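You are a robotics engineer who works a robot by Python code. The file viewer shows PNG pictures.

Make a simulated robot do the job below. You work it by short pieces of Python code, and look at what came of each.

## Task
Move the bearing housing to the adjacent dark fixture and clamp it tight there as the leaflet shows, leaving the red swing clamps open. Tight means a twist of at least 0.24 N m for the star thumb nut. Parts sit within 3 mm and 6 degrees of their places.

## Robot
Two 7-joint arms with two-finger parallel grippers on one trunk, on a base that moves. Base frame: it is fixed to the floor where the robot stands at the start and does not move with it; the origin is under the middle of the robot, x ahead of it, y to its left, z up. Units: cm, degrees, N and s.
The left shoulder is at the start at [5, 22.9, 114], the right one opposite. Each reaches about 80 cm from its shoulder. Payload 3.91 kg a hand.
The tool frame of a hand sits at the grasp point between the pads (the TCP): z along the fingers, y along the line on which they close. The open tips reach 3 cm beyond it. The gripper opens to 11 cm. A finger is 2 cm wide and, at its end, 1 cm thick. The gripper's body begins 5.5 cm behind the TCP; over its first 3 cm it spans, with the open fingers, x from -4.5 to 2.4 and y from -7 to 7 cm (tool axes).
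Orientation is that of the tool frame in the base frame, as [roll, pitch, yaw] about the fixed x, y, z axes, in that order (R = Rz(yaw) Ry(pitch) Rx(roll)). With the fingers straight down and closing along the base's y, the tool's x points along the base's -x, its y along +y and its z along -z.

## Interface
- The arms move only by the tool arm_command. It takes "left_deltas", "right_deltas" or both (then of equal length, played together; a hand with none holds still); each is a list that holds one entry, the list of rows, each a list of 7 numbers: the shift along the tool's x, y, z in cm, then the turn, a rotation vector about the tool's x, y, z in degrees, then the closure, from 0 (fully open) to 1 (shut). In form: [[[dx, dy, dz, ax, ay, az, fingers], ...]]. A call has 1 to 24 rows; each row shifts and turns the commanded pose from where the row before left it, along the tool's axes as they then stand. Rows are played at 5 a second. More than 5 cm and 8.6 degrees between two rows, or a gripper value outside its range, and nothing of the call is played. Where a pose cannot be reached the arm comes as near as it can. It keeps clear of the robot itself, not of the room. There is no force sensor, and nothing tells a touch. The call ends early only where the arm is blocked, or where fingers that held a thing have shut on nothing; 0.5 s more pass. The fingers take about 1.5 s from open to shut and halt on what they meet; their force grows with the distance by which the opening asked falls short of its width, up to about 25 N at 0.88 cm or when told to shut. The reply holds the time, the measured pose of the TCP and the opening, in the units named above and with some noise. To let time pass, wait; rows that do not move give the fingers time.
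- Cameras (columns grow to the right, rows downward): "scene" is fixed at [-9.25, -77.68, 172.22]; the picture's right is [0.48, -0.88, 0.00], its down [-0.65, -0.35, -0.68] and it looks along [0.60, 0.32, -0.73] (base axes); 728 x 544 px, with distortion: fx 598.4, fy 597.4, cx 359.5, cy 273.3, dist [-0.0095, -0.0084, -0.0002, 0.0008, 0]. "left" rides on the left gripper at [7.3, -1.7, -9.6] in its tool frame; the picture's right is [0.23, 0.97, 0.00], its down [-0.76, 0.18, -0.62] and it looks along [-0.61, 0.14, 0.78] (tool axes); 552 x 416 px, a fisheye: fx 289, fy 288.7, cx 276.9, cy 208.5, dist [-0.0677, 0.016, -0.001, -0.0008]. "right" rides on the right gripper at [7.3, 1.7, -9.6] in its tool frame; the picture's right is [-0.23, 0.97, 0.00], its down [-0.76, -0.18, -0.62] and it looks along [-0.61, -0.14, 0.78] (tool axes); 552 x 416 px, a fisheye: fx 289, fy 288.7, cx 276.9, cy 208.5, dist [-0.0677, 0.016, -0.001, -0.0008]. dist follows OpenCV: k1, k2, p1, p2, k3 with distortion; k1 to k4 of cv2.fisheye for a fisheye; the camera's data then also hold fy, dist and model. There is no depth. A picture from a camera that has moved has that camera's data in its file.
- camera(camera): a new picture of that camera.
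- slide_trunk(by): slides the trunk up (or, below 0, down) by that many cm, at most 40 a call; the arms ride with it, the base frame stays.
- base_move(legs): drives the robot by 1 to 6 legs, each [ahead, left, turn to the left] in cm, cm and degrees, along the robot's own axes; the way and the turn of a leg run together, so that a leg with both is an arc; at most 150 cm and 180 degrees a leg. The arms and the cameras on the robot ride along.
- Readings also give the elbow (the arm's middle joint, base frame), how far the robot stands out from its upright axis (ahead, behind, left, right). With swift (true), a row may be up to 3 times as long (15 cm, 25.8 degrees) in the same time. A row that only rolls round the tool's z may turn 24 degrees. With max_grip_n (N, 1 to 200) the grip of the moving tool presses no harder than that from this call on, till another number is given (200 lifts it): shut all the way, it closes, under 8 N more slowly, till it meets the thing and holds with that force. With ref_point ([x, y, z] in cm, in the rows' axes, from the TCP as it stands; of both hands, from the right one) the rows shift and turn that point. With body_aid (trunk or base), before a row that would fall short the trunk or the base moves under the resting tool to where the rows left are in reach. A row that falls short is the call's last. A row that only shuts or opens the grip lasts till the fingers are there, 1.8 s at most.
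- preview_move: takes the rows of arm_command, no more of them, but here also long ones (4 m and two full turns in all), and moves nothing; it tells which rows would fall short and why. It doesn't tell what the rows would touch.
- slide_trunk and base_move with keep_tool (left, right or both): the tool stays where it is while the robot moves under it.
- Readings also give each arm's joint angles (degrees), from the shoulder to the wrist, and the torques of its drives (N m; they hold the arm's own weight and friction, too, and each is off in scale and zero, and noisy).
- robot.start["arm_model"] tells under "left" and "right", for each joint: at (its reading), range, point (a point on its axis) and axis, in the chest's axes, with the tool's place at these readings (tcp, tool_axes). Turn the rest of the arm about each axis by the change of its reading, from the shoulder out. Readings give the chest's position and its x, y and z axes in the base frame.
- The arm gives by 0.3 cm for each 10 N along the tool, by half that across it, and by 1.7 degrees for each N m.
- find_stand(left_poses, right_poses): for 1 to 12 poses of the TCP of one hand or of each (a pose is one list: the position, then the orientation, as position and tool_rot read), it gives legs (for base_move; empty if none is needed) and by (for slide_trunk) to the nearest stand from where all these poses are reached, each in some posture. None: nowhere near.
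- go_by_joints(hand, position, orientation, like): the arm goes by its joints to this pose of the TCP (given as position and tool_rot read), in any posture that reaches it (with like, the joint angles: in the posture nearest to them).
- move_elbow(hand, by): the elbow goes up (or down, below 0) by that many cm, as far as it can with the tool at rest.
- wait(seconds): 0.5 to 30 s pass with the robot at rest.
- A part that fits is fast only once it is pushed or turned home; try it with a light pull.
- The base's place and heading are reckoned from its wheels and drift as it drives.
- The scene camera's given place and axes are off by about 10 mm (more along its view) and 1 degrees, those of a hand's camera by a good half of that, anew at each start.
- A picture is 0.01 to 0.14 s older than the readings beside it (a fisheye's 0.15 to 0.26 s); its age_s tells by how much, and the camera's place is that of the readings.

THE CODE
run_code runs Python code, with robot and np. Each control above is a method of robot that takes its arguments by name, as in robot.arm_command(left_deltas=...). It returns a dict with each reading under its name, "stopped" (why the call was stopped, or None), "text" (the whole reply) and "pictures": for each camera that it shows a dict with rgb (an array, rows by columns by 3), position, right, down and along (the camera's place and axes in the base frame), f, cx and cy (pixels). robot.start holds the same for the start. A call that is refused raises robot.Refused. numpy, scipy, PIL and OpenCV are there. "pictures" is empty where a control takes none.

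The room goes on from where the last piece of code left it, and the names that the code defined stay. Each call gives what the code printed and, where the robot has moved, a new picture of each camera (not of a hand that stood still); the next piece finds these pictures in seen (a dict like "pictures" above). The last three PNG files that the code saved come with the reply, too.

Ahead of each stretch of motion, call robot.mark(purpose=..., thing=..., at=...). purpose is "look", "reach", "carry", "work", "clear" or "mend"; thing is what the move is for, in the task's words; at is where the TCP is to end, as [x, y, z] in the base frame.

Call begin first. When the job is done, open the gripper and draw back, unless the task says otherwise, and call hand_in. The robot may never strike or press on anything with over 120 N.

Request:
begin()

```text
The code runs in /workdir/runs/start0.
clock: 0.0
left_position: [41.58, -3.36, 122.4]
left_tool_rot: [180.0, 0.0, -179.8]
left_opening: 11.0
left_joint angles: [121.5, 3.3, -81.4, 68.4, -63.0, 109.7, -107.6]
left_joint torques: [13.51, 2.91, 4.4, -3.42, -0.04, 0.0, -0.05]
left_elbow: [31.27, 22.74, 130.5]
right_position: [31.27, -36.48, 124.05]
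right_tool_rot: [180.0, -0.1, -179.9]
right_opening: 11.0
right_joint angles: [-0.8, 120.7, 35.5, 102.0, -49.7, 111.8, -149.8]
right_joint torques: [6.91, 8.94, 5.32, -3.57, -0.05, 0.01, 0.01]
right_elbow: [6.83, -48.94, 130.92]
trunk travel left (down, up): [-36.0, 14.3]
robot x, y, heading: [0.27, 0.36, 0.2]
stands out: [46.0, 29.5, 29.5, 56.2]
chest position: [-0.03, 0.02, 113.98]
chest axes: [[1.0, 0.0, 0.0], [0.0, 1.0, 0.0], [0.0, 0.0, 1.0]]
at 0 s; pictures: scene, right, left
```

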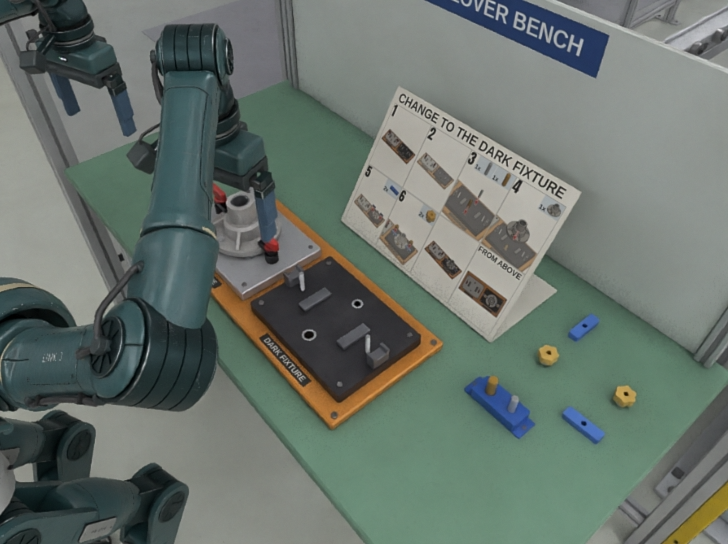

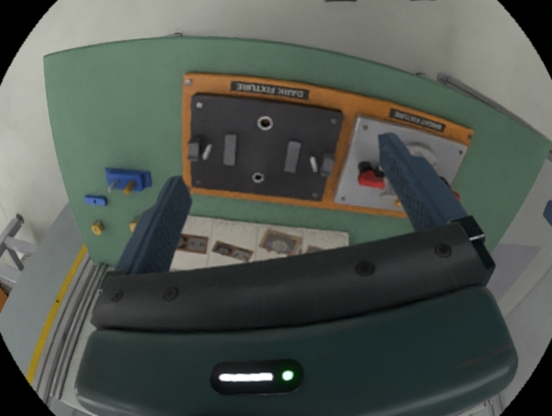

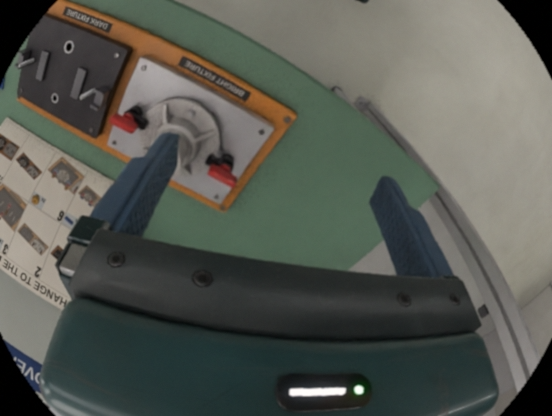

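```python
import cv2, os
from PIL import Image
P=robot.start['pictures']
print(P['scene'].keys())
for k in P:
    print(k,{kk:(v if kk!='rgb' else v.shape) for kk,v in P[k].items()})
print(robot.start['arm_model'])
def crop(img,x0,y0,x1,y1,s,name):
    im=Image.fromarray(img[y0:y1,x0:x1]).resize(((x1-x0)*s,(y1-y0)*s),Image.LANCZOS); im.save(name)
imgs=[robot.camera(camera='scene')['pictures']['scene']['rgb'].astype(float) for i in range(8)]
sc=np.mean(imgs,0).astype(np.uint8)
crop(sc,330,75,590,345,5,'leaf.png')
crop(sc,190,170,450,430,4,'fix.png')
crop(sc,440,290,660,460,5,'parts.png')
```

```text
dict_keys(['position', 'right', 'down', 'along', 'f', 'cx', 'cy', 'fy', 'dist', 'model', 'age_s', 'rgb'])
scene {'position': array([ -9.25, -77.68, 172.22]), 'right': array([ 0.4751, -0.8799,  0.    ]), 'down': array([-0.6462, -0.3489, -0.6788]), 'along': array([ 0.5973,  0.3225, -0.7344]), 'f': 598.4, 'cx': 359.5, 'cy': 273.3, 'fy': 597.4, 'dist': array([-0.0095, -0.0084, -0.0002,  0.0008,  0.    ]), 'model': 'radial', 'age_s': 0.062, 'rgb': (544, 728, 3)}
right {'position': array([ 24.08, -34.87, 133.71]), 'right': array([ 2.266e-01,  9.740e-01, -9.000e-04]), 'down': array([ 0.7613, -0.1766,  0.6238]), 'along': array([ 0.6074, -0.1421, -0.7816]), 'f': 289.0, 'cx': 276.9, 'cy': 208.5, 'fy': 288.7, 'dist': array([-0.0677,  0.016 , -0.001 , -0.0008]), 'model': 'fisheye', 'age_s': 0.168, 'rgb': (416, 552, 3)}
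left {'position': array([ 34.24,  -5.14, 132.19]), 'right': array([-0.229 ,  0.9734, -0.0027]), 'down': array([0.7609, 0.1808, 0.6232]), 'along': array([ 0.6071,  0.1408, -0.7821]), 'f': 289.0, 'cx': 276.9, 'cy': 208.5, 'fy': 288.7, 'dist': array([-0.0677,  0.016 , -0.001 , -0.0008]), 'model': 'fisheye', 'age_s': 0.212, 'rgb': (416, 552, 3)}
{'left': {'at': [121.47, 3.31, -81.4, 68.41, -63.03, 109.73, -107.61], 'range': [[-66.0, 170.0], [-23.0, 147.0], [-147.0, 147.0], [2.0, 144.0], [-164.0, 164.0], [-115.0, 115.0], [-172.0, 172.0]], 'point': [[5.0, 16.46, 0.0], [5.0, 22.9, 0.0], [12.92, 23.44, 4.85], [31.34, 22.71, 16.47], [35.69, 14.94, 20.57], [41.52, -3.35, 27.46], [41.52, -3.35, 21.96]], 'axis': [[0.0, -1.0, 0.0], [-0.522, 0.0, 0.8529], [-0.8515, -0.0577, -0.5211], [0.5235, -0.1493, -0.8389], [-0.286, 0.8966, -0.338], [0.9527, 0.3038, -0.0002], [0.0, 0.0006, 1.0]], 'slides': [False, False, False, False, False, False, False], 'tcp': [41.52, -3.36, 8.46], 'tool_axes': [[-1.0, -0.0013, 0.0], [-0.0013, 1.0, -0.0006], [0.0, -0.0006, -1.0]]}, 'right': {'at': [-0.82, 120.66, 35.5, 102.03, -49.74, 111.77, -149.76], 'range': [[-66.0, 170.0], [-23.0, 147.0], [-147.0, 147.0], [2.0, 144.0], [-164.0, 164.0], [-115.0, 115.0], [-172.0, 172.0]], 'point': [[5.0, -16.46, 0.0], [5.0, -22.9, 0.0], [5.07, -30.9, 4.74], [6.87, -48.97, 16.78], [14.92, -46.03, 21.54], [31.27, -36.47, 29.11], [31.27, -36.47, 23.61]], 'axis': [[0.0, -1.0, 0.0], [-0.9999, 0.0, 0.0143], [0.0073, -0.8602, 0.5099], [-0.5706, 0.4152, 0.7085], [0.8016, 0.4689, 0.3708], [-0.5049, 0.8632, -0.0002], [0.0, -0.0002, -1.0]], 'slides': [False, False, False, False, False, False, False], 'tcp': [31.27, -36.47, 10.11], 'tool_axes': [[-1.0, -0.0014, 0.0], [-0.0014, 1.0, -0.0002], [0.0, -0.0002, -1.0]]}}
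at 0 s; pictures: leaf.png, fix.png, parts.png
```

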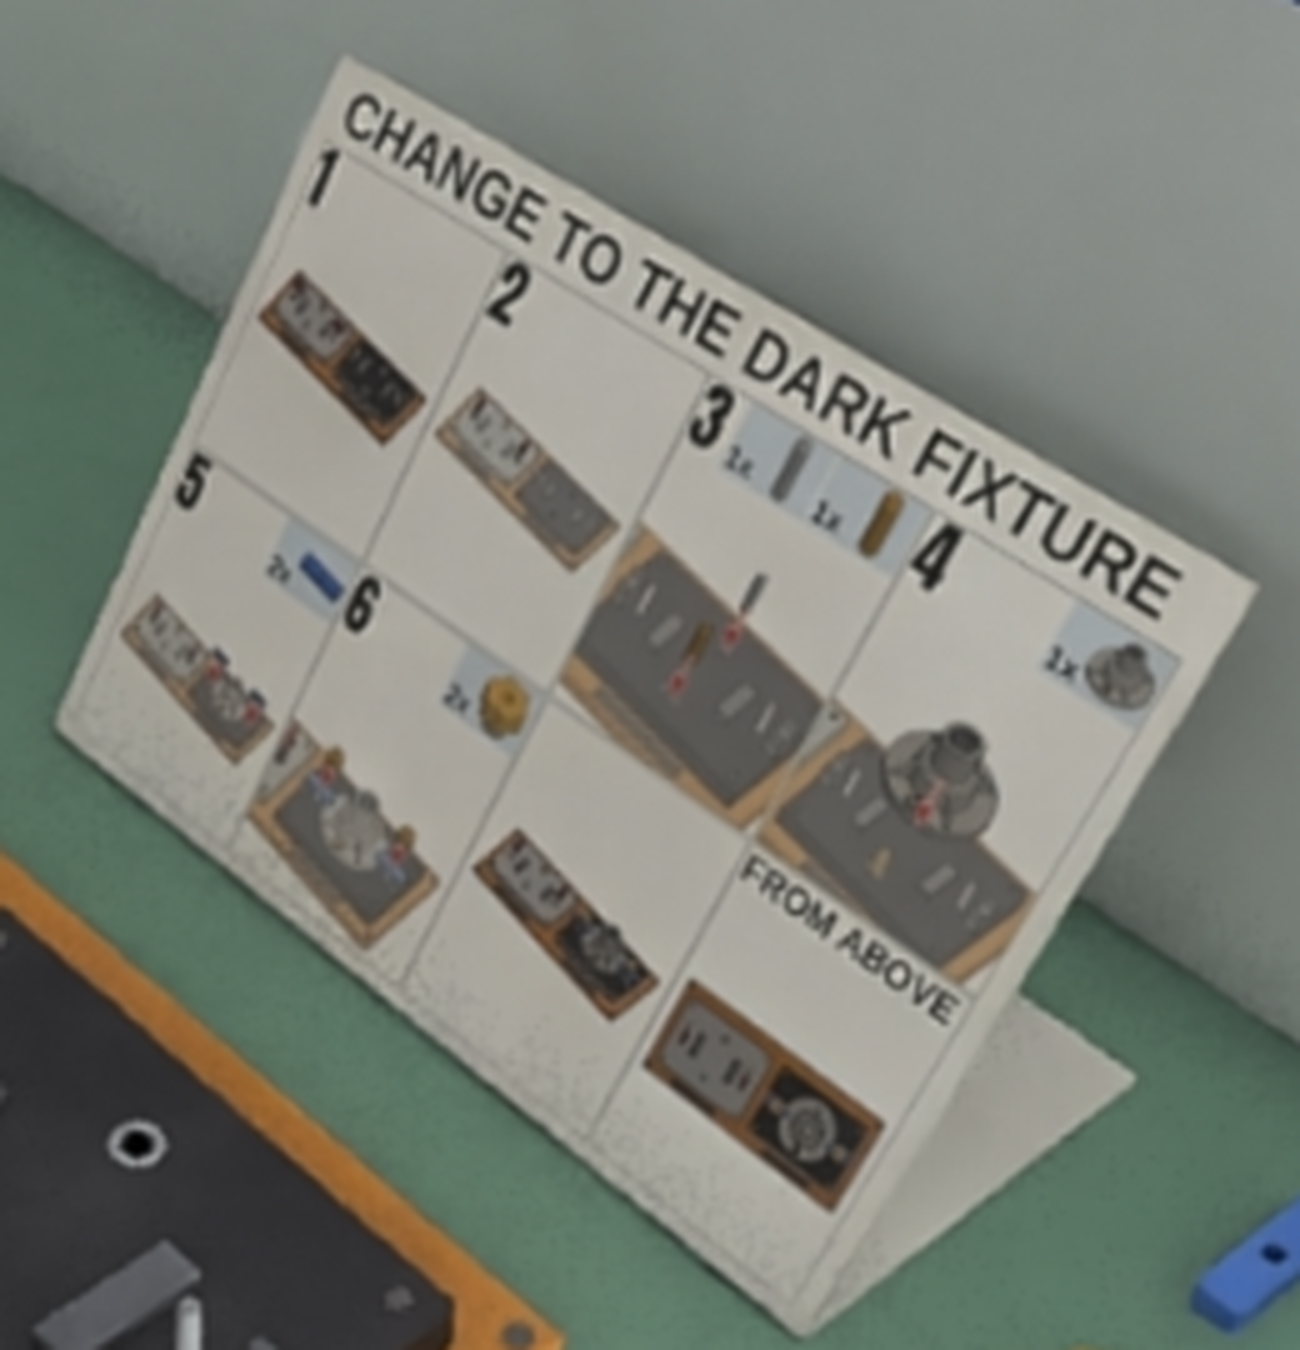

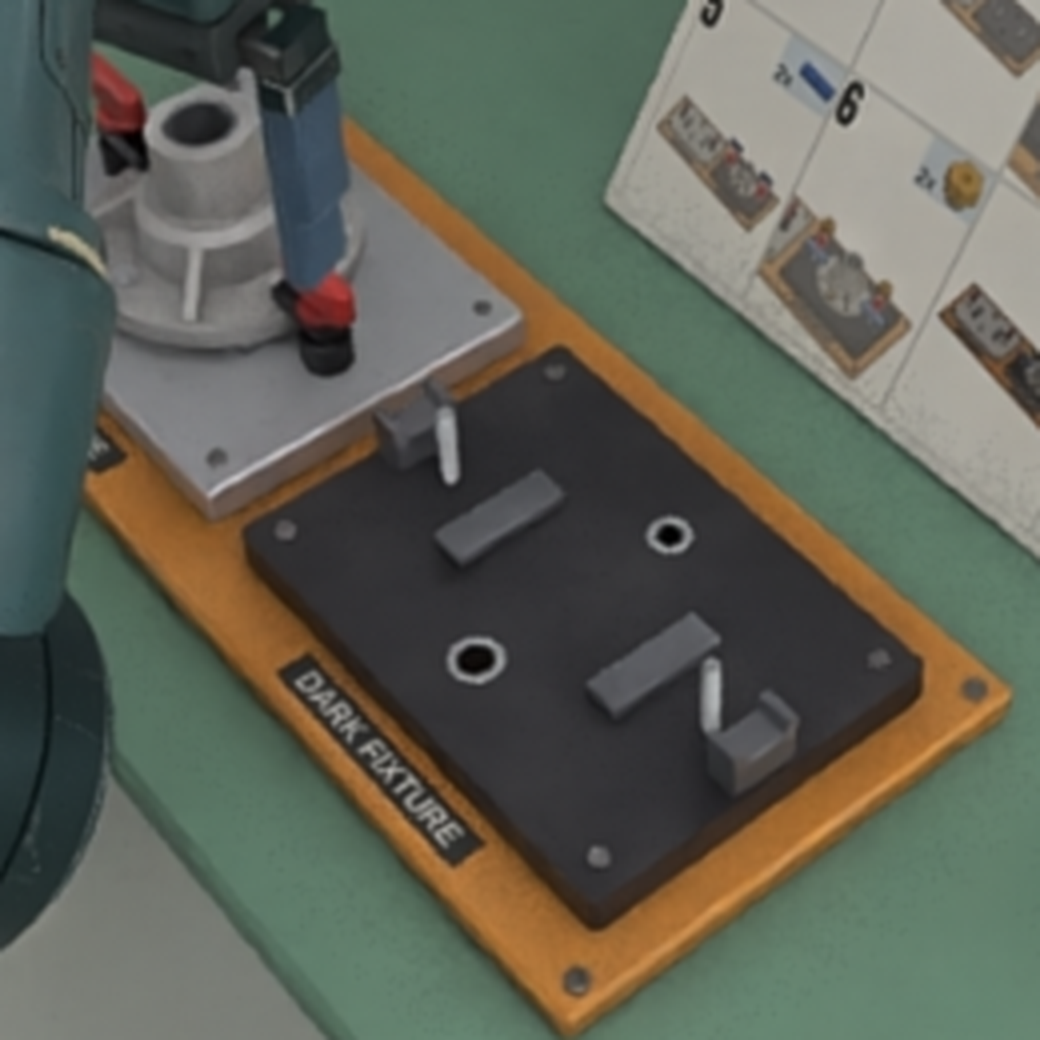

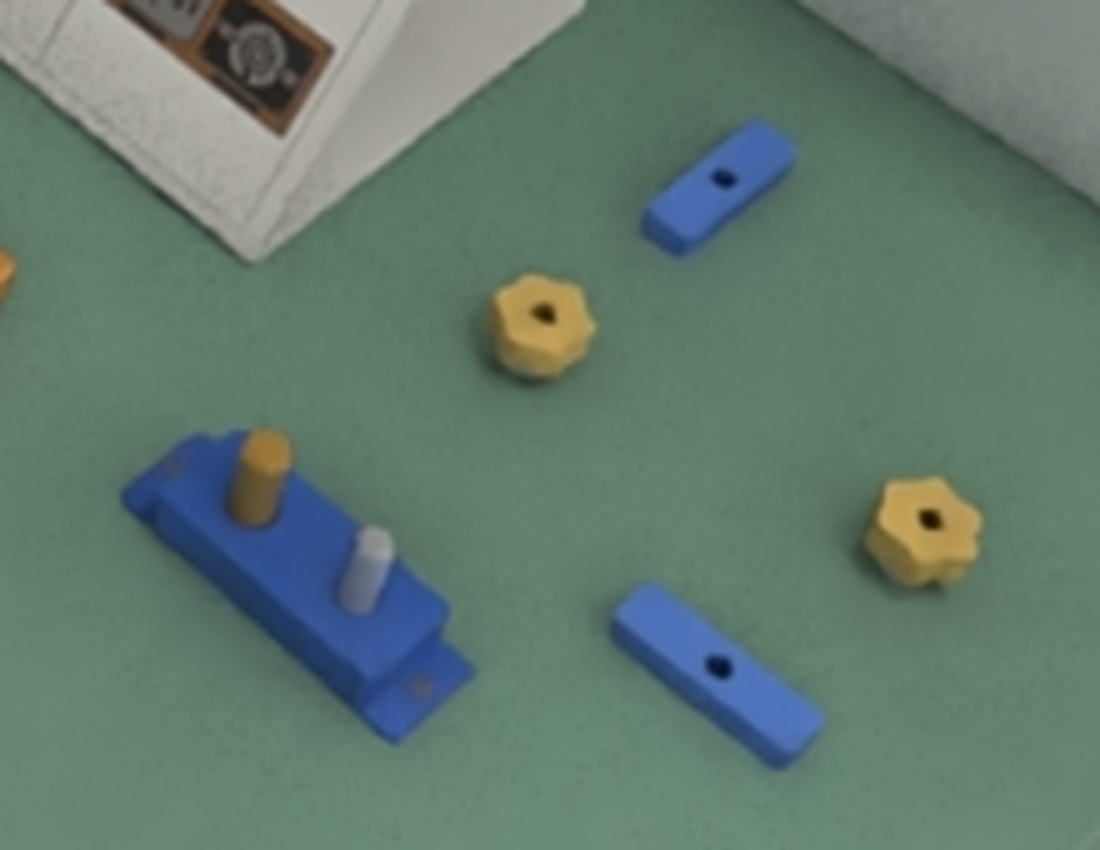

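```python
def avg(cam,n=6):
    ps=[robot.camera(camera=cam)['pictures'][cam] for i in range(n)]
    p=dict(ps[-1]); p['rgb']=np.clip(np.mean([q['rgb'].astype(float) for q in ps],0)+.5,0,255).astype(np.uint8)
    for k in ['position','right','down','along']: p[k]=np.mean([q[k] for q in ps],0)
    return p
S0=avg('scene',16);L0=avg('left',10);R0=avg('right',10)
src=np.float32([[345,55],[1260,585],[805,1335],[55,720]])/5+[330,75]-0.4
dst=np.float32([[0,0],[1600,0],[1600,1100],[0,1100]])
H=cv2.getPerspectiveTransform(src.astype(np.float32),dst)
w=cv2.warpPerspective(S0['rgb'],H,(1600,1100),flags=cv2.INTER_LANCZOS4)
w=cv2.addWeighted(w,1.8,cv2.GaussianBlur(w,(0,0),7),-0.8,0)
Image.fromarray(w).save('leaf.png')
crop(L0['rgb'],0,0,320,320,4,'l.png')
crop(R0['rgb'],60,50,490,290,3,'r.png')
```

```text
at 0 s; pictures: leaf.png, l.png, r.png
```

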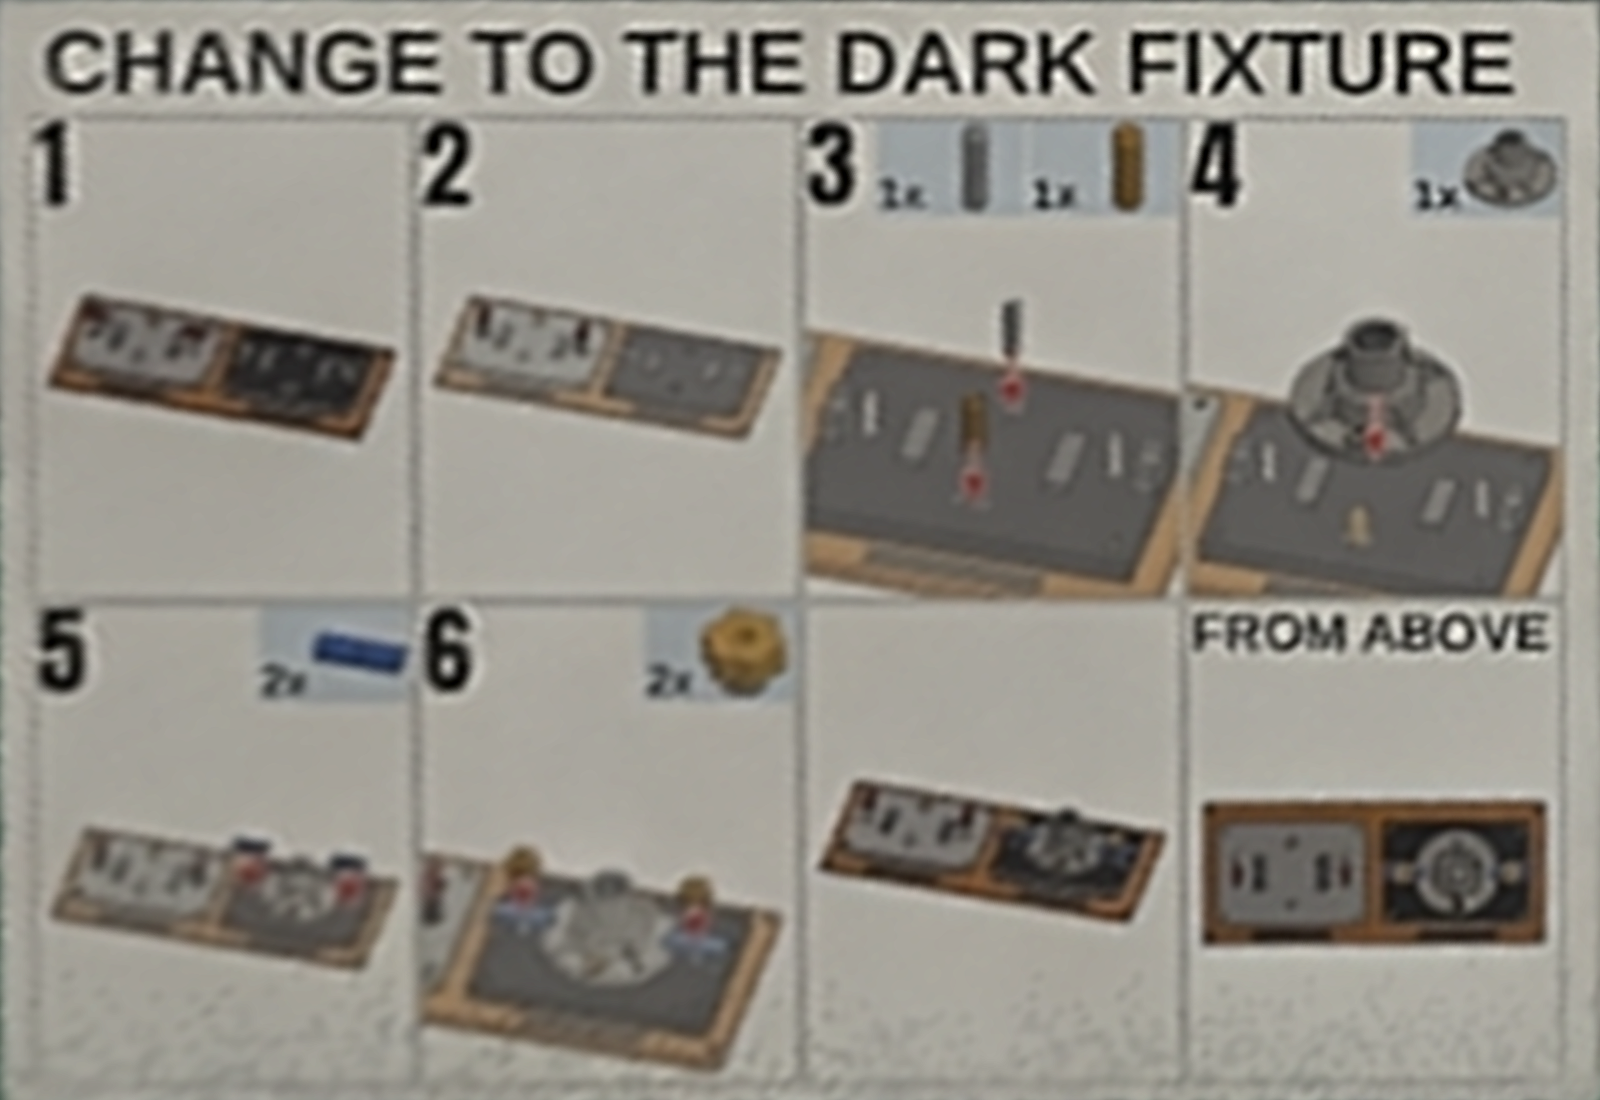

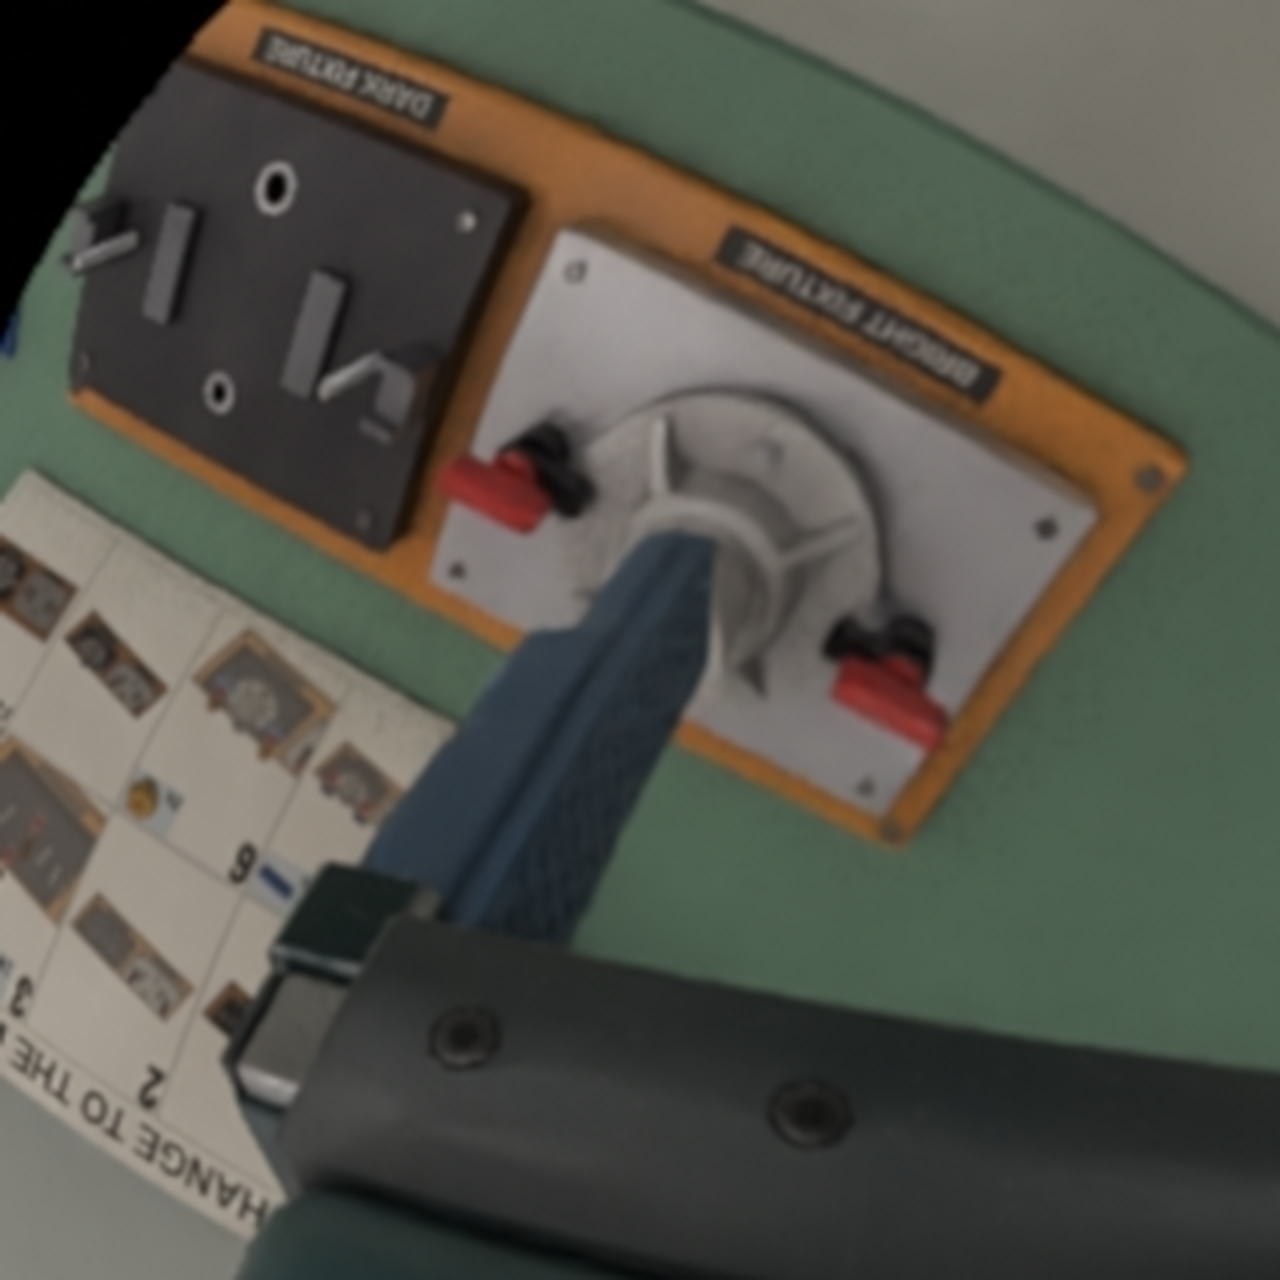

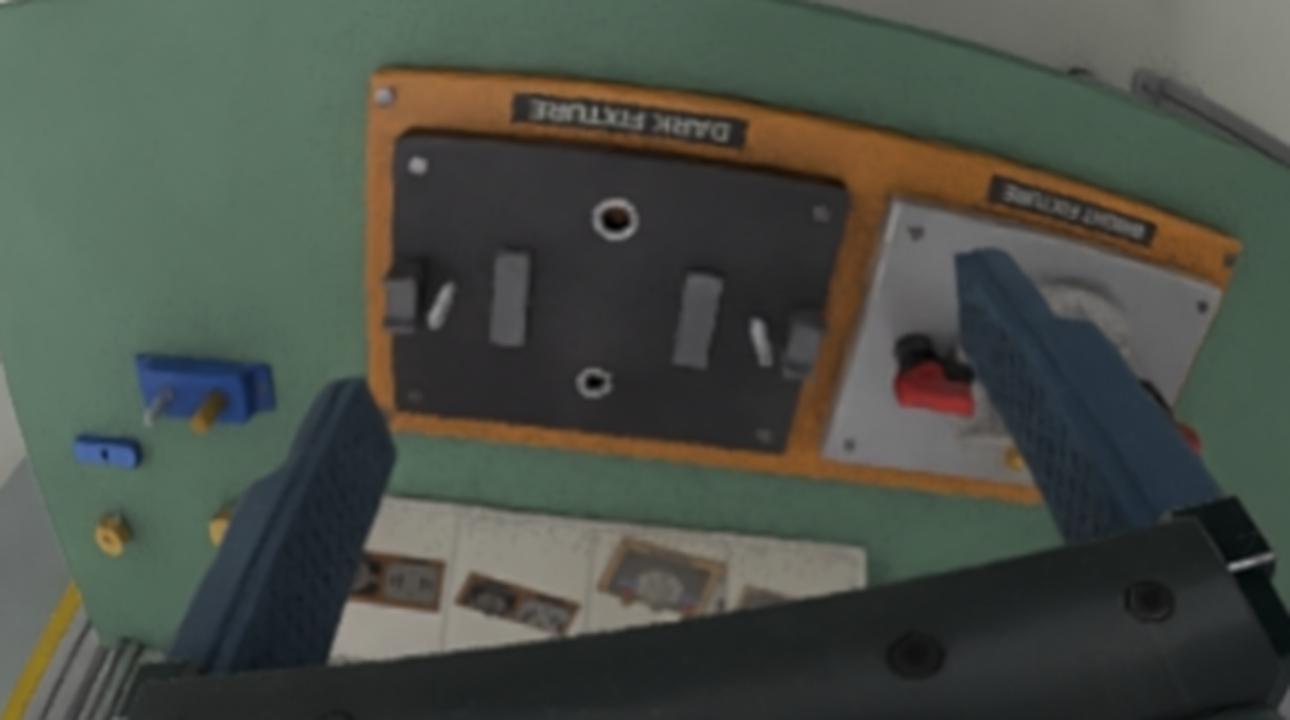

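```python
from scipy.spatial.transform import Rotation as Rot
from scipy.optimize import least_squares
def Rcam(p):
    M=np.array([p['right'],p['down'],p['along']]).T
    U,_,Vt=np.linalg.svd(M); return U@Vt
def projc(p,Xc):
    Xc=np.atleast_2d(Xc); d=p['dist']
    if p['model']=='fisheye':
        r=np.hypot(Xc[:,0],Xc[:,1])+1e-12; th=np.arctan2(r,Xc[:,2])
        td=th*(1+d[0]*th**2+d[1]*th**4+d[2]*th**6+d[3]*th**8)
        x=Xc[:,0]/r*td;y=Xc[:,1]/r*td
    else:
        a=Xc[:,0]/Xc[:,2];b=Xc[:,1]/Xc[:,2];r2=a*a+b*b
        k=1+d[0]*r2+d[1]*r2**2+d[4]*r2**3
        x=a*k+2*d[2]*a*b+d[3]*(r2+2*a*a); y=b*k+d[2]*(r2+2*b*b)+2*d[3]*a*b
    return np.c_[x*p['f']+p['cx'],y*p['fy']+p['cy']]
def proj(p,X):
    return projc(p,(np.atleast_2d(X)-p['position'])@Rcam(p))
def rayc(p,uv):
    x=(uv[0]-p['cx'])/p['f'];y=(uv[1]-p['cy'])/p['fy'];d=p['dist']
    if p['model']=='fisheye':
        td=np.hypot(x,y)+1e-12;th=td
        for i in range(30): th=td/(1+d[0]*th**2+d[1]*th**4+d[2]*th**6+d[3]*th**8)
        return np.array([np.sin(th)*x/td,np.sin(th)*y/td,np.cos(th)])
    q=cv2.undistortPoints(np.array([[[x,y]]],float),np.eye(3),np.array(d))[0,0]
    v=np.array([q[0],q[1],1]);return v/np.linalg.norm(v)
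def ray(p,uv): return Rcam(p)@rayc(p,uv)
def onz(p,uv,z):
    r=ray(p,uv);return p['position']+r*(z-p['position'][2])/r[2]
def tri(obs):
    A=np.zeros((3,3));b=np.zeros(3)
    for p,uv in obs:
        r=ray(p,uv);M=np.eye(3)-np.outer(r,r);A+=M;b+=M@p['position']
    X=np.linalg.solve(A,b)
    return X,[np.round(proj(p,X)[0]-uv,1) for p,uv in obs]
def uc(x,y,x0,y0,s): return np.array([(x+.5)/s-.5+x0,(y+.5)/s-.5+y0])
fs=lambda x,y:uc(x,y,190,170,4); fl=lambda x,y:uc(x,y,0,0,4); fr=lambda x,y:uc(x,y,60,50,3); fp=lambda x,y:uc(x,y,440,290,5)
feat={'holeN':[(S0,fs(476,660)),(L0,fl(275,188)),(R0,fr(615,219))],
'holeF':[(S0,fs(669,535)),(L0,fl(219,393)),(R0,fr(594,383))],
'dNL':[(S0,fs(285,530)),(L0,fl(466,220)),(R0,fr(821,213))],
'dFL':[(S0,fs(555,371)),(L0,fl(363,520)),(R0,fr(764,436))],
'dNR':[(S0,fs(598,856)),(R0,fr(418,165))],
'dFR':[(S0,fs(879,658)),(R0,fr(415,397)),(L0,fl(84,362))],
'bNR':[(S0,fs(217,458)),(L0,fl(575,270)),(R0,fr(916,233))],
'bFR':[(S0,fs(482,307)),(L0,fl(457,570)),(R0,fr(849,444))],
'bNL':[(L0,fl(1046,527)),(R0,fr(1202,306))],
'oNR':[(S0,fs(577,980)),(R0,fr(385,96))],
'oNL':[(L0,fl(1149,476)),(R0,fr(1231,260))],
'studLtop':[(S0,fs(445,410)),(L0,fl(326,392)),(R0,fr(766,360))],
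'studRtop':[(S0,fs(711,663)),(L0,fl(75,264)),(R0,fr(435,323))],
'brass':[(S0,fp(267,450)),(R0,fr(200,424))],
'steel':[(S0,fp(375,542)),(R0,fr(150,417))],
'strap1':[(S0,fp(719,666)),(R0,fr(105,454))],
'nut2':[(S0,fp(931,518)),(R0,fr(110,538))],
}
np.set_printoptions(precision=2,suppress=True,linewidth=160)
for k,v in feat.items(): print(k,*tri(v))
```

```text
holeN [ 40.52 -40.75  90.12] [array([-1.1,  1.2]), array([-0.3,  0.3]), array([0.1, 1.3])]
holeF [ 50.57 -44.66  90.08] [array([-0.9,  1.2]), array([ 0.1, -0. ]), array([-0.2,  1.6])]
dNL [ 42.4  -29.65  90.33] [array([-0.9,  1.7]), array([-0.9,  0.7]), array([0.9, 1.2])]
dFL [ 56.66 -35.23  90.27] [array([-0.8,  1.6]), array([-0.1,  0.1]), array([0.3, 1.6])]
dNR [ 34.54 -50.17  90.28] [array([-1. ,  0.9]), array([-0.2,  1.2])]
dFR [ 48.69 -55.81  90.27] [array([-1.2,  1.1]), array([-0.7,  1.4]), array([0.3, 0.1])]
bNR [ 44.54 -24.36  90.16] [array([-0.9,  1.9]), array([-1.2,  1.2]), array([1. , 0.9])]
bFR [ 58.75 -29.88  90.09] [array([-0.8,  1.9]), array([-0.1, -0. ]), array([0.5, 2. ])]
bNL [52.67 -3.51 89.3 ] [array([ 0.1, -0.1]), array([-0. ,  0.1])]
oNR [ 30.48 -51.48  87.95] [array([-0.9,  0.7]), array([-0.2,  1. ])]
oNL [50.33  0.17 87.43] [array([-0.2,  0.4]), array([ 0.1, -0.3])]
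studLtop [ 48.88 -34.25  94.22] [array([-1.2,  2.5]), array([-0.5,  0.4]), array([0.8, 2.4])]
studRtop [ 42.23 -51.04  94.49] [array([-1.6,  1.1]), array([0.5, 0.1]), array([-1.1,  2. ])]
brass [ 46.35 -71.56  90.89] [array([-0.9,  1.5]), array([0.1, 1.4])]
steel [ 44.81 -75.64  90.73] [array([-1.1,  1.8]), array([0.1, 1.6])]
strap1 [ 48.68 -86.62  86.4 ] [array([-0.6,  1.1]), array([0.1, 0.8])]
nut2 [ 56.31 -91.22  87.61] [array([-0.9,  1.8]), array([0.1, 1.2])]
at 0 s; pictures: none, as the robot has not moved
```

```python
O=np.array([45.55,-42.7,0]);ang=np.radians(-21.2)
U=np.array([np.cos(ang),np.sin(ang),0]);V=np.array([-np.sin(ang),np.cos(ang),0]);Z=np.array([0,0,1.])
def W(u,v,z): return O+u*U+v*V+z*Z
def F(X): X=np.array(X)-O; return np.array([X@U,X@V,X[2]])
def ortho(p,z,u0,u1,v0,v1,s,name=None,grid=5):
    vs=np.arange(v1,v0,-1/s);us=np.arange(u1,u0,-1/s)
    VV,UU=np.meshgrid(vs,us)
    X=O+UU.reshape(-1,1)*U+VV.reshape(-1,1)*V+z*Z
    uv=proj(p,X).astype(np.float32)
    im=cv2.remap(p['rgb'],uv[:,0].reshape(UU.shape),uv[:,1].reshape(UU.shape),cv2.INTER_CUBIC)
    if grid:
        im2=im.copy()
        for u in np.arange(np.ceil(u0/grid)*grid,u1,grid):
            y=int(round((u1-u)*s));cv2.line(im2,(0,y),(im.shape[1],y),(255,255,0),1)
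        for v in np.arange(np.ceil(v0/grid)*grid,v1,grid):
            x=int(round((v1-v)*s));cv2.line(im2,(x,0),(x,im.shape[0]),(255,255,0),1)
        im=cv2.addWeighted(im,.75,im2,.25,0)
        for u in np.arange(np.ceil(u0/grid)*grid,u1,grid): cv2.putText(im,'%g'%u,(2,int((u1-u)*s)),0,.45,(255,255,255),1)
        for v in np.arange(np.ceil(v0/grid)*grid,v1,grid): cv2.putText(im,'%g'%v,(int((v1-v)*s),12),0,.45,(255,255,255),1)
    if name: Image.fromarray(im).save(name)
    return im
ortho(S0,85.5,-70,70,-80,80,8,'top.png',10)
for n,uv,z in [('nut1',fp(543,313),87.6),('nut2',fp(931,518),87.6),('strap2',fp(723,178),86.4),('strap1',fp(719,666),86.4),('edge',(300,462),85.5),('leafR',(490,341),85.5),('leafL',(341,219),85.5),('leafback',(557,290),85.5)]:
    X=onz(S0,uv,z);print(n,X,F(X))
print(F([0,0,0]))
crop(S0['rgb'],0,0,728,544,2,'s.png')
dn=lambda X,yaw:list(X)+[180,0,yaw]
poses=[dn(W(0,0,96),158.8),dn(W(0,9,96),158.8),dn(W(11,-31,92),158.8),dn(onz(S0,fp(723,178),86.4)+2.5*Z,158.8),dn(onz(S0,fp(931,518),87.6)+1.5*Z,158.8)]
print(robot.find_stand(right_poses=poses)['text'])
print(robot.find_stand(right_poses=poses[:3])['text'])
```

```text
nut1 [ 58.7  -77.81  87.6 ] [ 24.96 -27.98  87.6 ]
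nut2 [ 56.73 -91.28  87.6 ] [ 27.99 -41.25  87.6 ]
strap2 [ 68.59 -81.85  86.4 ] [ 35.63 -28.17  86.4 ]
strap1 [ 48.93 -86.66  86.4 ] [ 19.05 -39.76  86.4 ]
edge [ 22.32 -50.29  85.5 ] [-18.92 -15.47  85.5 ]
leafR [ 57.84 -67.95  85.5 ] [ 20.59 -19.1   85.5 ]
leafL [ 73.43 -28.51  85.5 ] [20.86 23.31 85.5 ]
leafback [ 75.48 -75.12  85.5 ] [ 39.63 -19.41  85.5 ]
[-57.91  23.34   0.  ]
legs: [[0.0, -45.0, 0.0], [0.0, 0.0, 30.0]]
by: 0.0
legs: [[7.5, -15.0, 0.0]]
by: 0.0
at 0 s; pictures: scene, top.png, s.png
```

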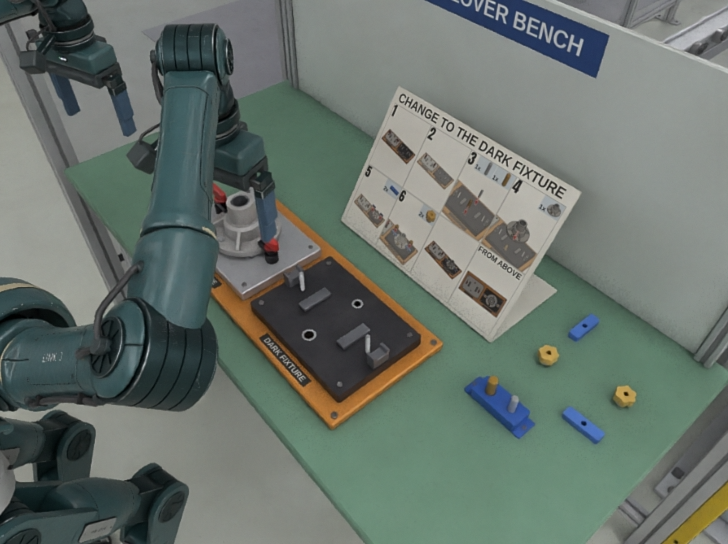

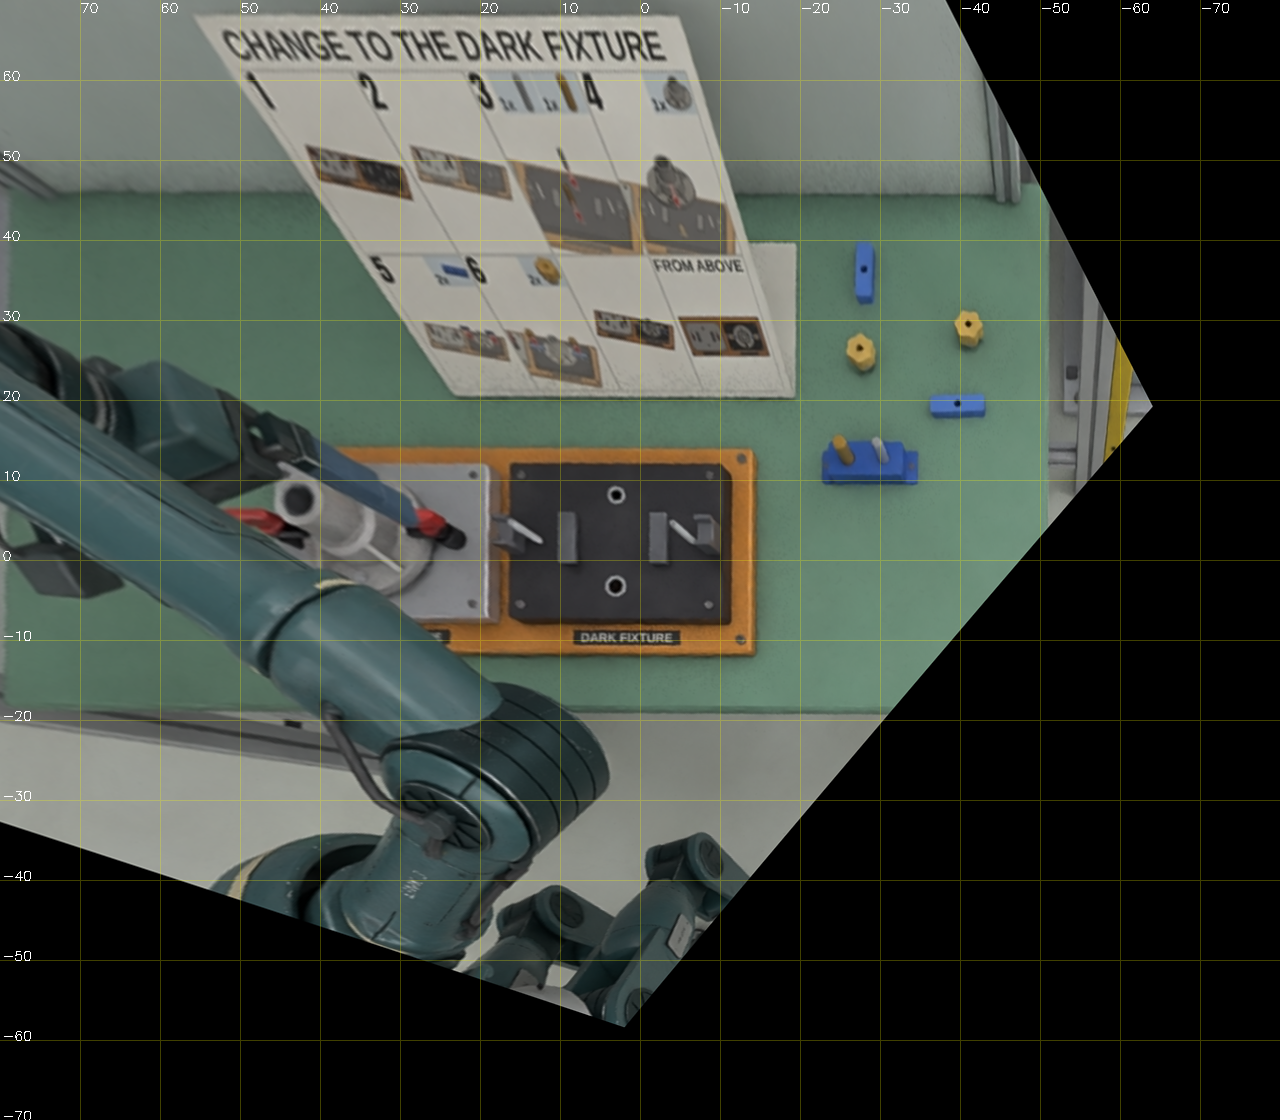

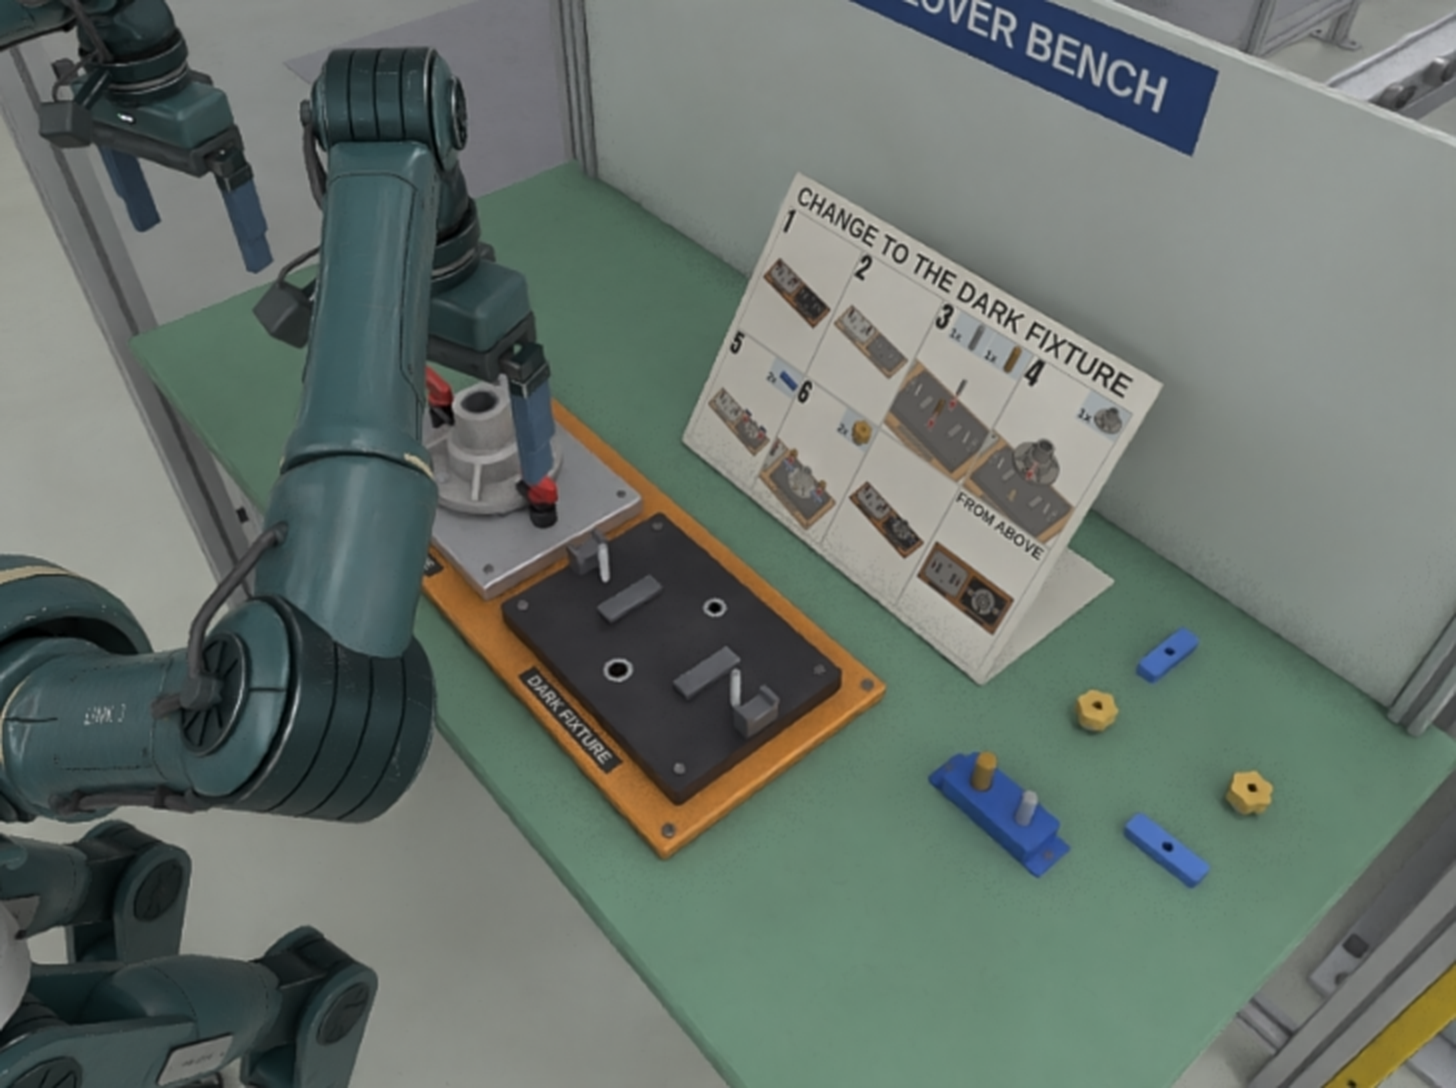

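```python
rs=[robot.camera(camera='right') for i in range(12)]
print(rs[0].keys()); print(rs[0]['text'])
print(np.std([r['pictures']['right']['position'] for r in rs],0)*10,np.std([r['pictures']['right']['along'] for r in rs],0)*57.3)
for k in ['right_position','right_tool_rot','right_joint torques','right_joint angles']:
    if k in rs[0]: print(k,np.mean([r[k] for r in rs],0),np.std([r[k] for r in rs],0))
for k,v in {'hR':[(L0,fl(490,500)),(R0,fr(935,399))],'postR':[(S0,fs(326,355)),(L0,fl(542,447)),(R0,fr(913,350))],
 'hLend':[(L0,fl(938,735)),(R0,fr(1196,442))]}.items():
    X,e=tri(v);print(k,X,F(X),e)
for z in [96,97,98,99,100]: print(z,F(onz(S0,fs(198,122),z)),F(onz(L0,fl(888,712),z)),F(onz(L0,fl(490,503),z)))
for z in [40,50,60,70]: print(z,onz(S0,(68,440),z),onz(S0,(158,495),z))
```

```text
dict_keys(['stopped', 'text', 'taken', 'pictures'])
taken
[0. 0. 0.] [0. 0. 0.]
hR [ 52.54 -25.26  94.89] [ 0.21 18.79 94.89] [array([ 0.3, -0.6]), array([-0. ,  0.6])]
postR [ 52.22 -25.23  90.37] [-0.1  18.7  90.37] [array([-0.7,  2. ]), array([-0.6,  0.5]), array([0.8, 1.6])]
hLend [59.9  -6.06 94.64] [ 0.12 39.35 94.64] [array([ 0.3, -0.6]), array([-0. ,  0.5])]
96 [ 1.98 31.35 96.  ] [-0.48 36.96 96.  ] [-0.28 19.19 96.  ]
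97 [ 1.45 30.26 97.  ] [-1.13 36.79 97.  ] [-0.94 19.51 97.  ]
98 [ 0.92 29.16 98.  ] [-1.78 36.62 98.  ] [-1.6  19.83 98.  ]
99 [ 0.39 28.06 99.  ] [-2.44 36.46 99.  ] [-2.26 20.16 99.  ]
100 [ -0.14  26.96 100.  ] [ -3.09  36.29 100.  ] [ -2.92  20.48 100.  ]
40 [16.97 16.06 40.  ] [ 16.99 -12.04  40.  ]
50 [14.99  8.97 50.  ] [ 15.   -17.01  50.  ]
60 [13.    1.88 60.  ] [ 13.02 -21.97  60.  ]
70 [11.02 -5.21 70.  ] [ 11.03 -26.93  70.  ]
at 0 s; pictures: none, as the robot has not moved
```

```python
from scipy.spatial.transform import Slerp
import time
def Rt(psi,tilt=0):
    # fingers down, psi=0: tool x toward the bench's front edge; tilt about tool y
    return Rot.from_euler('xyz',[180,0,180+np.degrees(ang)+psi],degrees=True)*Rot.from_euler('y',tilt,degrees=True)
st=robot.start
cmd={h:dict(p=np.array(st[h+'_position'],float),R=Rot.from_euler('xyz',[180,0,180.08],degrees=True),g=0.0) for h in ['left','right']}
last=st
def G(w): return float(np.clip(1-w/11,0,1))
def plan(h,way,vmax=3.5,amax=7.0,n=None,blend=2.0,rollmax=18):
    # way: list of (pos,Rot,grip); returns eased samples along a corner-rounded path
    c=cmd[h];pts=[(c['p'],c['R'],c['g'])]
    for p,R,g in way:
        pts.append((np.array(p,float) if p is not None else pts[-1][0],R if R is not None else pts[-1][1],g if g is not None else pts[-1][2]))
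    L=[0]
    for a,b in zip(pts[:-1],pts[1:]):
        d=np.linalg.norm(b[0]-a[0]);an=np.degrees((a[1].inv()*b[1]).magnitude())
        L.append(L[-1]+max(d/vmax,an/amax,1e-3))
    L=np.array(L);sl=Slerp(L,Rot.concatenate([q[1] for q in pts]));PP=np.array([q[0] for q in pts]);GG=[q[2] for q in pts]
    N=n or max(2,int(np.ceil(L[-1]+2)))
    w=np.minimum(1,np.minimum(np.arange(1,N+1),np.arange(N,0,-1))/3.0);s=np.minimum(np.cumsum(w)/w.sum()*L[-1],L[-1])
    out=[]
    for x in s:
        b=min(blend/vmax,x,L[-1]-x);xs=np.linspace(x-b,x+b,9)
        out.append((np.array([np.interp(xs,L,PP[:,i]).mean() for i in range(3)]),sl(x),float(np.interp(x,L,GG))))
    return out
def torows(h,samp):
    p,R=cmd[h]['p'],cmd[h]['R'];rows=[]
    for q,S,g in samp:
        rows.append([float(x) for x in list(R.inv().apply(q-p))+list((R.inv()*S).as_rotvec(degrees=True))+[g]]);p,R=q,S
    return rows
def meas(r,h='right'): return np.array(r[h+'_position']),Rot.from_euler('xyz',r[h+'_tool_rot'],degrees=True)
def psi_of(R):
    y=R.apply([0,1,0]);return np.degrees(np.arctan2(-y@U,y@V))
def show(r,h='right'):
    p,R=meas(r,h)
    print('t',r['clock'],'stop',r['stopped'],'| F',F(p),'psi %.1f'%psi_of(R),'| err',F(p)-F(cmd[h]['p']),(R*cmd[h]['R'].inv()).as_rotvec(degrees=True),'open',r[h+'_opening'])
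    print('   q',r[h+'_joint angles'],'tq',r[h+'_joint torques'],'elbow',r[h+'_elbow'],'chest',r['chest position'])
def play(samps,quiet=False,**kw):
    global last
    N=len(next(iter(samps.values())))
    for i in range(0,N,24):
        a={h+'_deltas':[torows(h,s[i:i+24])] for h,s in samps.items()}
        r=robot.arm_command(**a,**kw);last=r
        for h,s in samps.items():
            q=s[min(i+24,N)-1];cmd[h]=dict(p=q[0],R=q[1],g=q[2])
        if r['stopped']:
            print(r['text']);raise RuntimeError('stopped')
    if not quiet:
        for h in samps: show(r,h)
    return r
def go(way,h='right',kw={},quiet=False,**k): return play({h:plan(h,way,**k)},quiet=quiet,**kw)
def prev(samps):
    print(robot.preview_move(**{h+'_deltas':[torows(h,s)] for h,s in samps.items()})['text'])
views={'R0':R0}
def snap(name,n=6):
    p=avg('right',n);p['cmd']=dict(cmd['right']);p['read']=meas(last);p['open']=last['right_opening'];views[name]=p;return p
def big(p,name='r.png',s=2.5): Image.fromarray(p['rgb']).resize((int(p['rgb'].shape[1]*s),int(p['rgb'].shape[0]*s)),Image.LANCZOS).save(name)
sr=plan('right',[(W(-2,27,112),Rt(-45),G(7))])
sl=plan('left',[([33,23,118],None,None)],n=len(sr))
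print(len(sr));prev({'right':sr,'left':sl})
```

```text
12
right hand would fall short: row 11, 12 (row 11: joint 1, 2 at its end (1 is at the shoulder); short by 1.9 cm and 4.0 degrees; another posture of the arm reaches the last pose; with body_aid the robot looks for a place from which the rows are in reach)
at 0 s; pictures: scene
```

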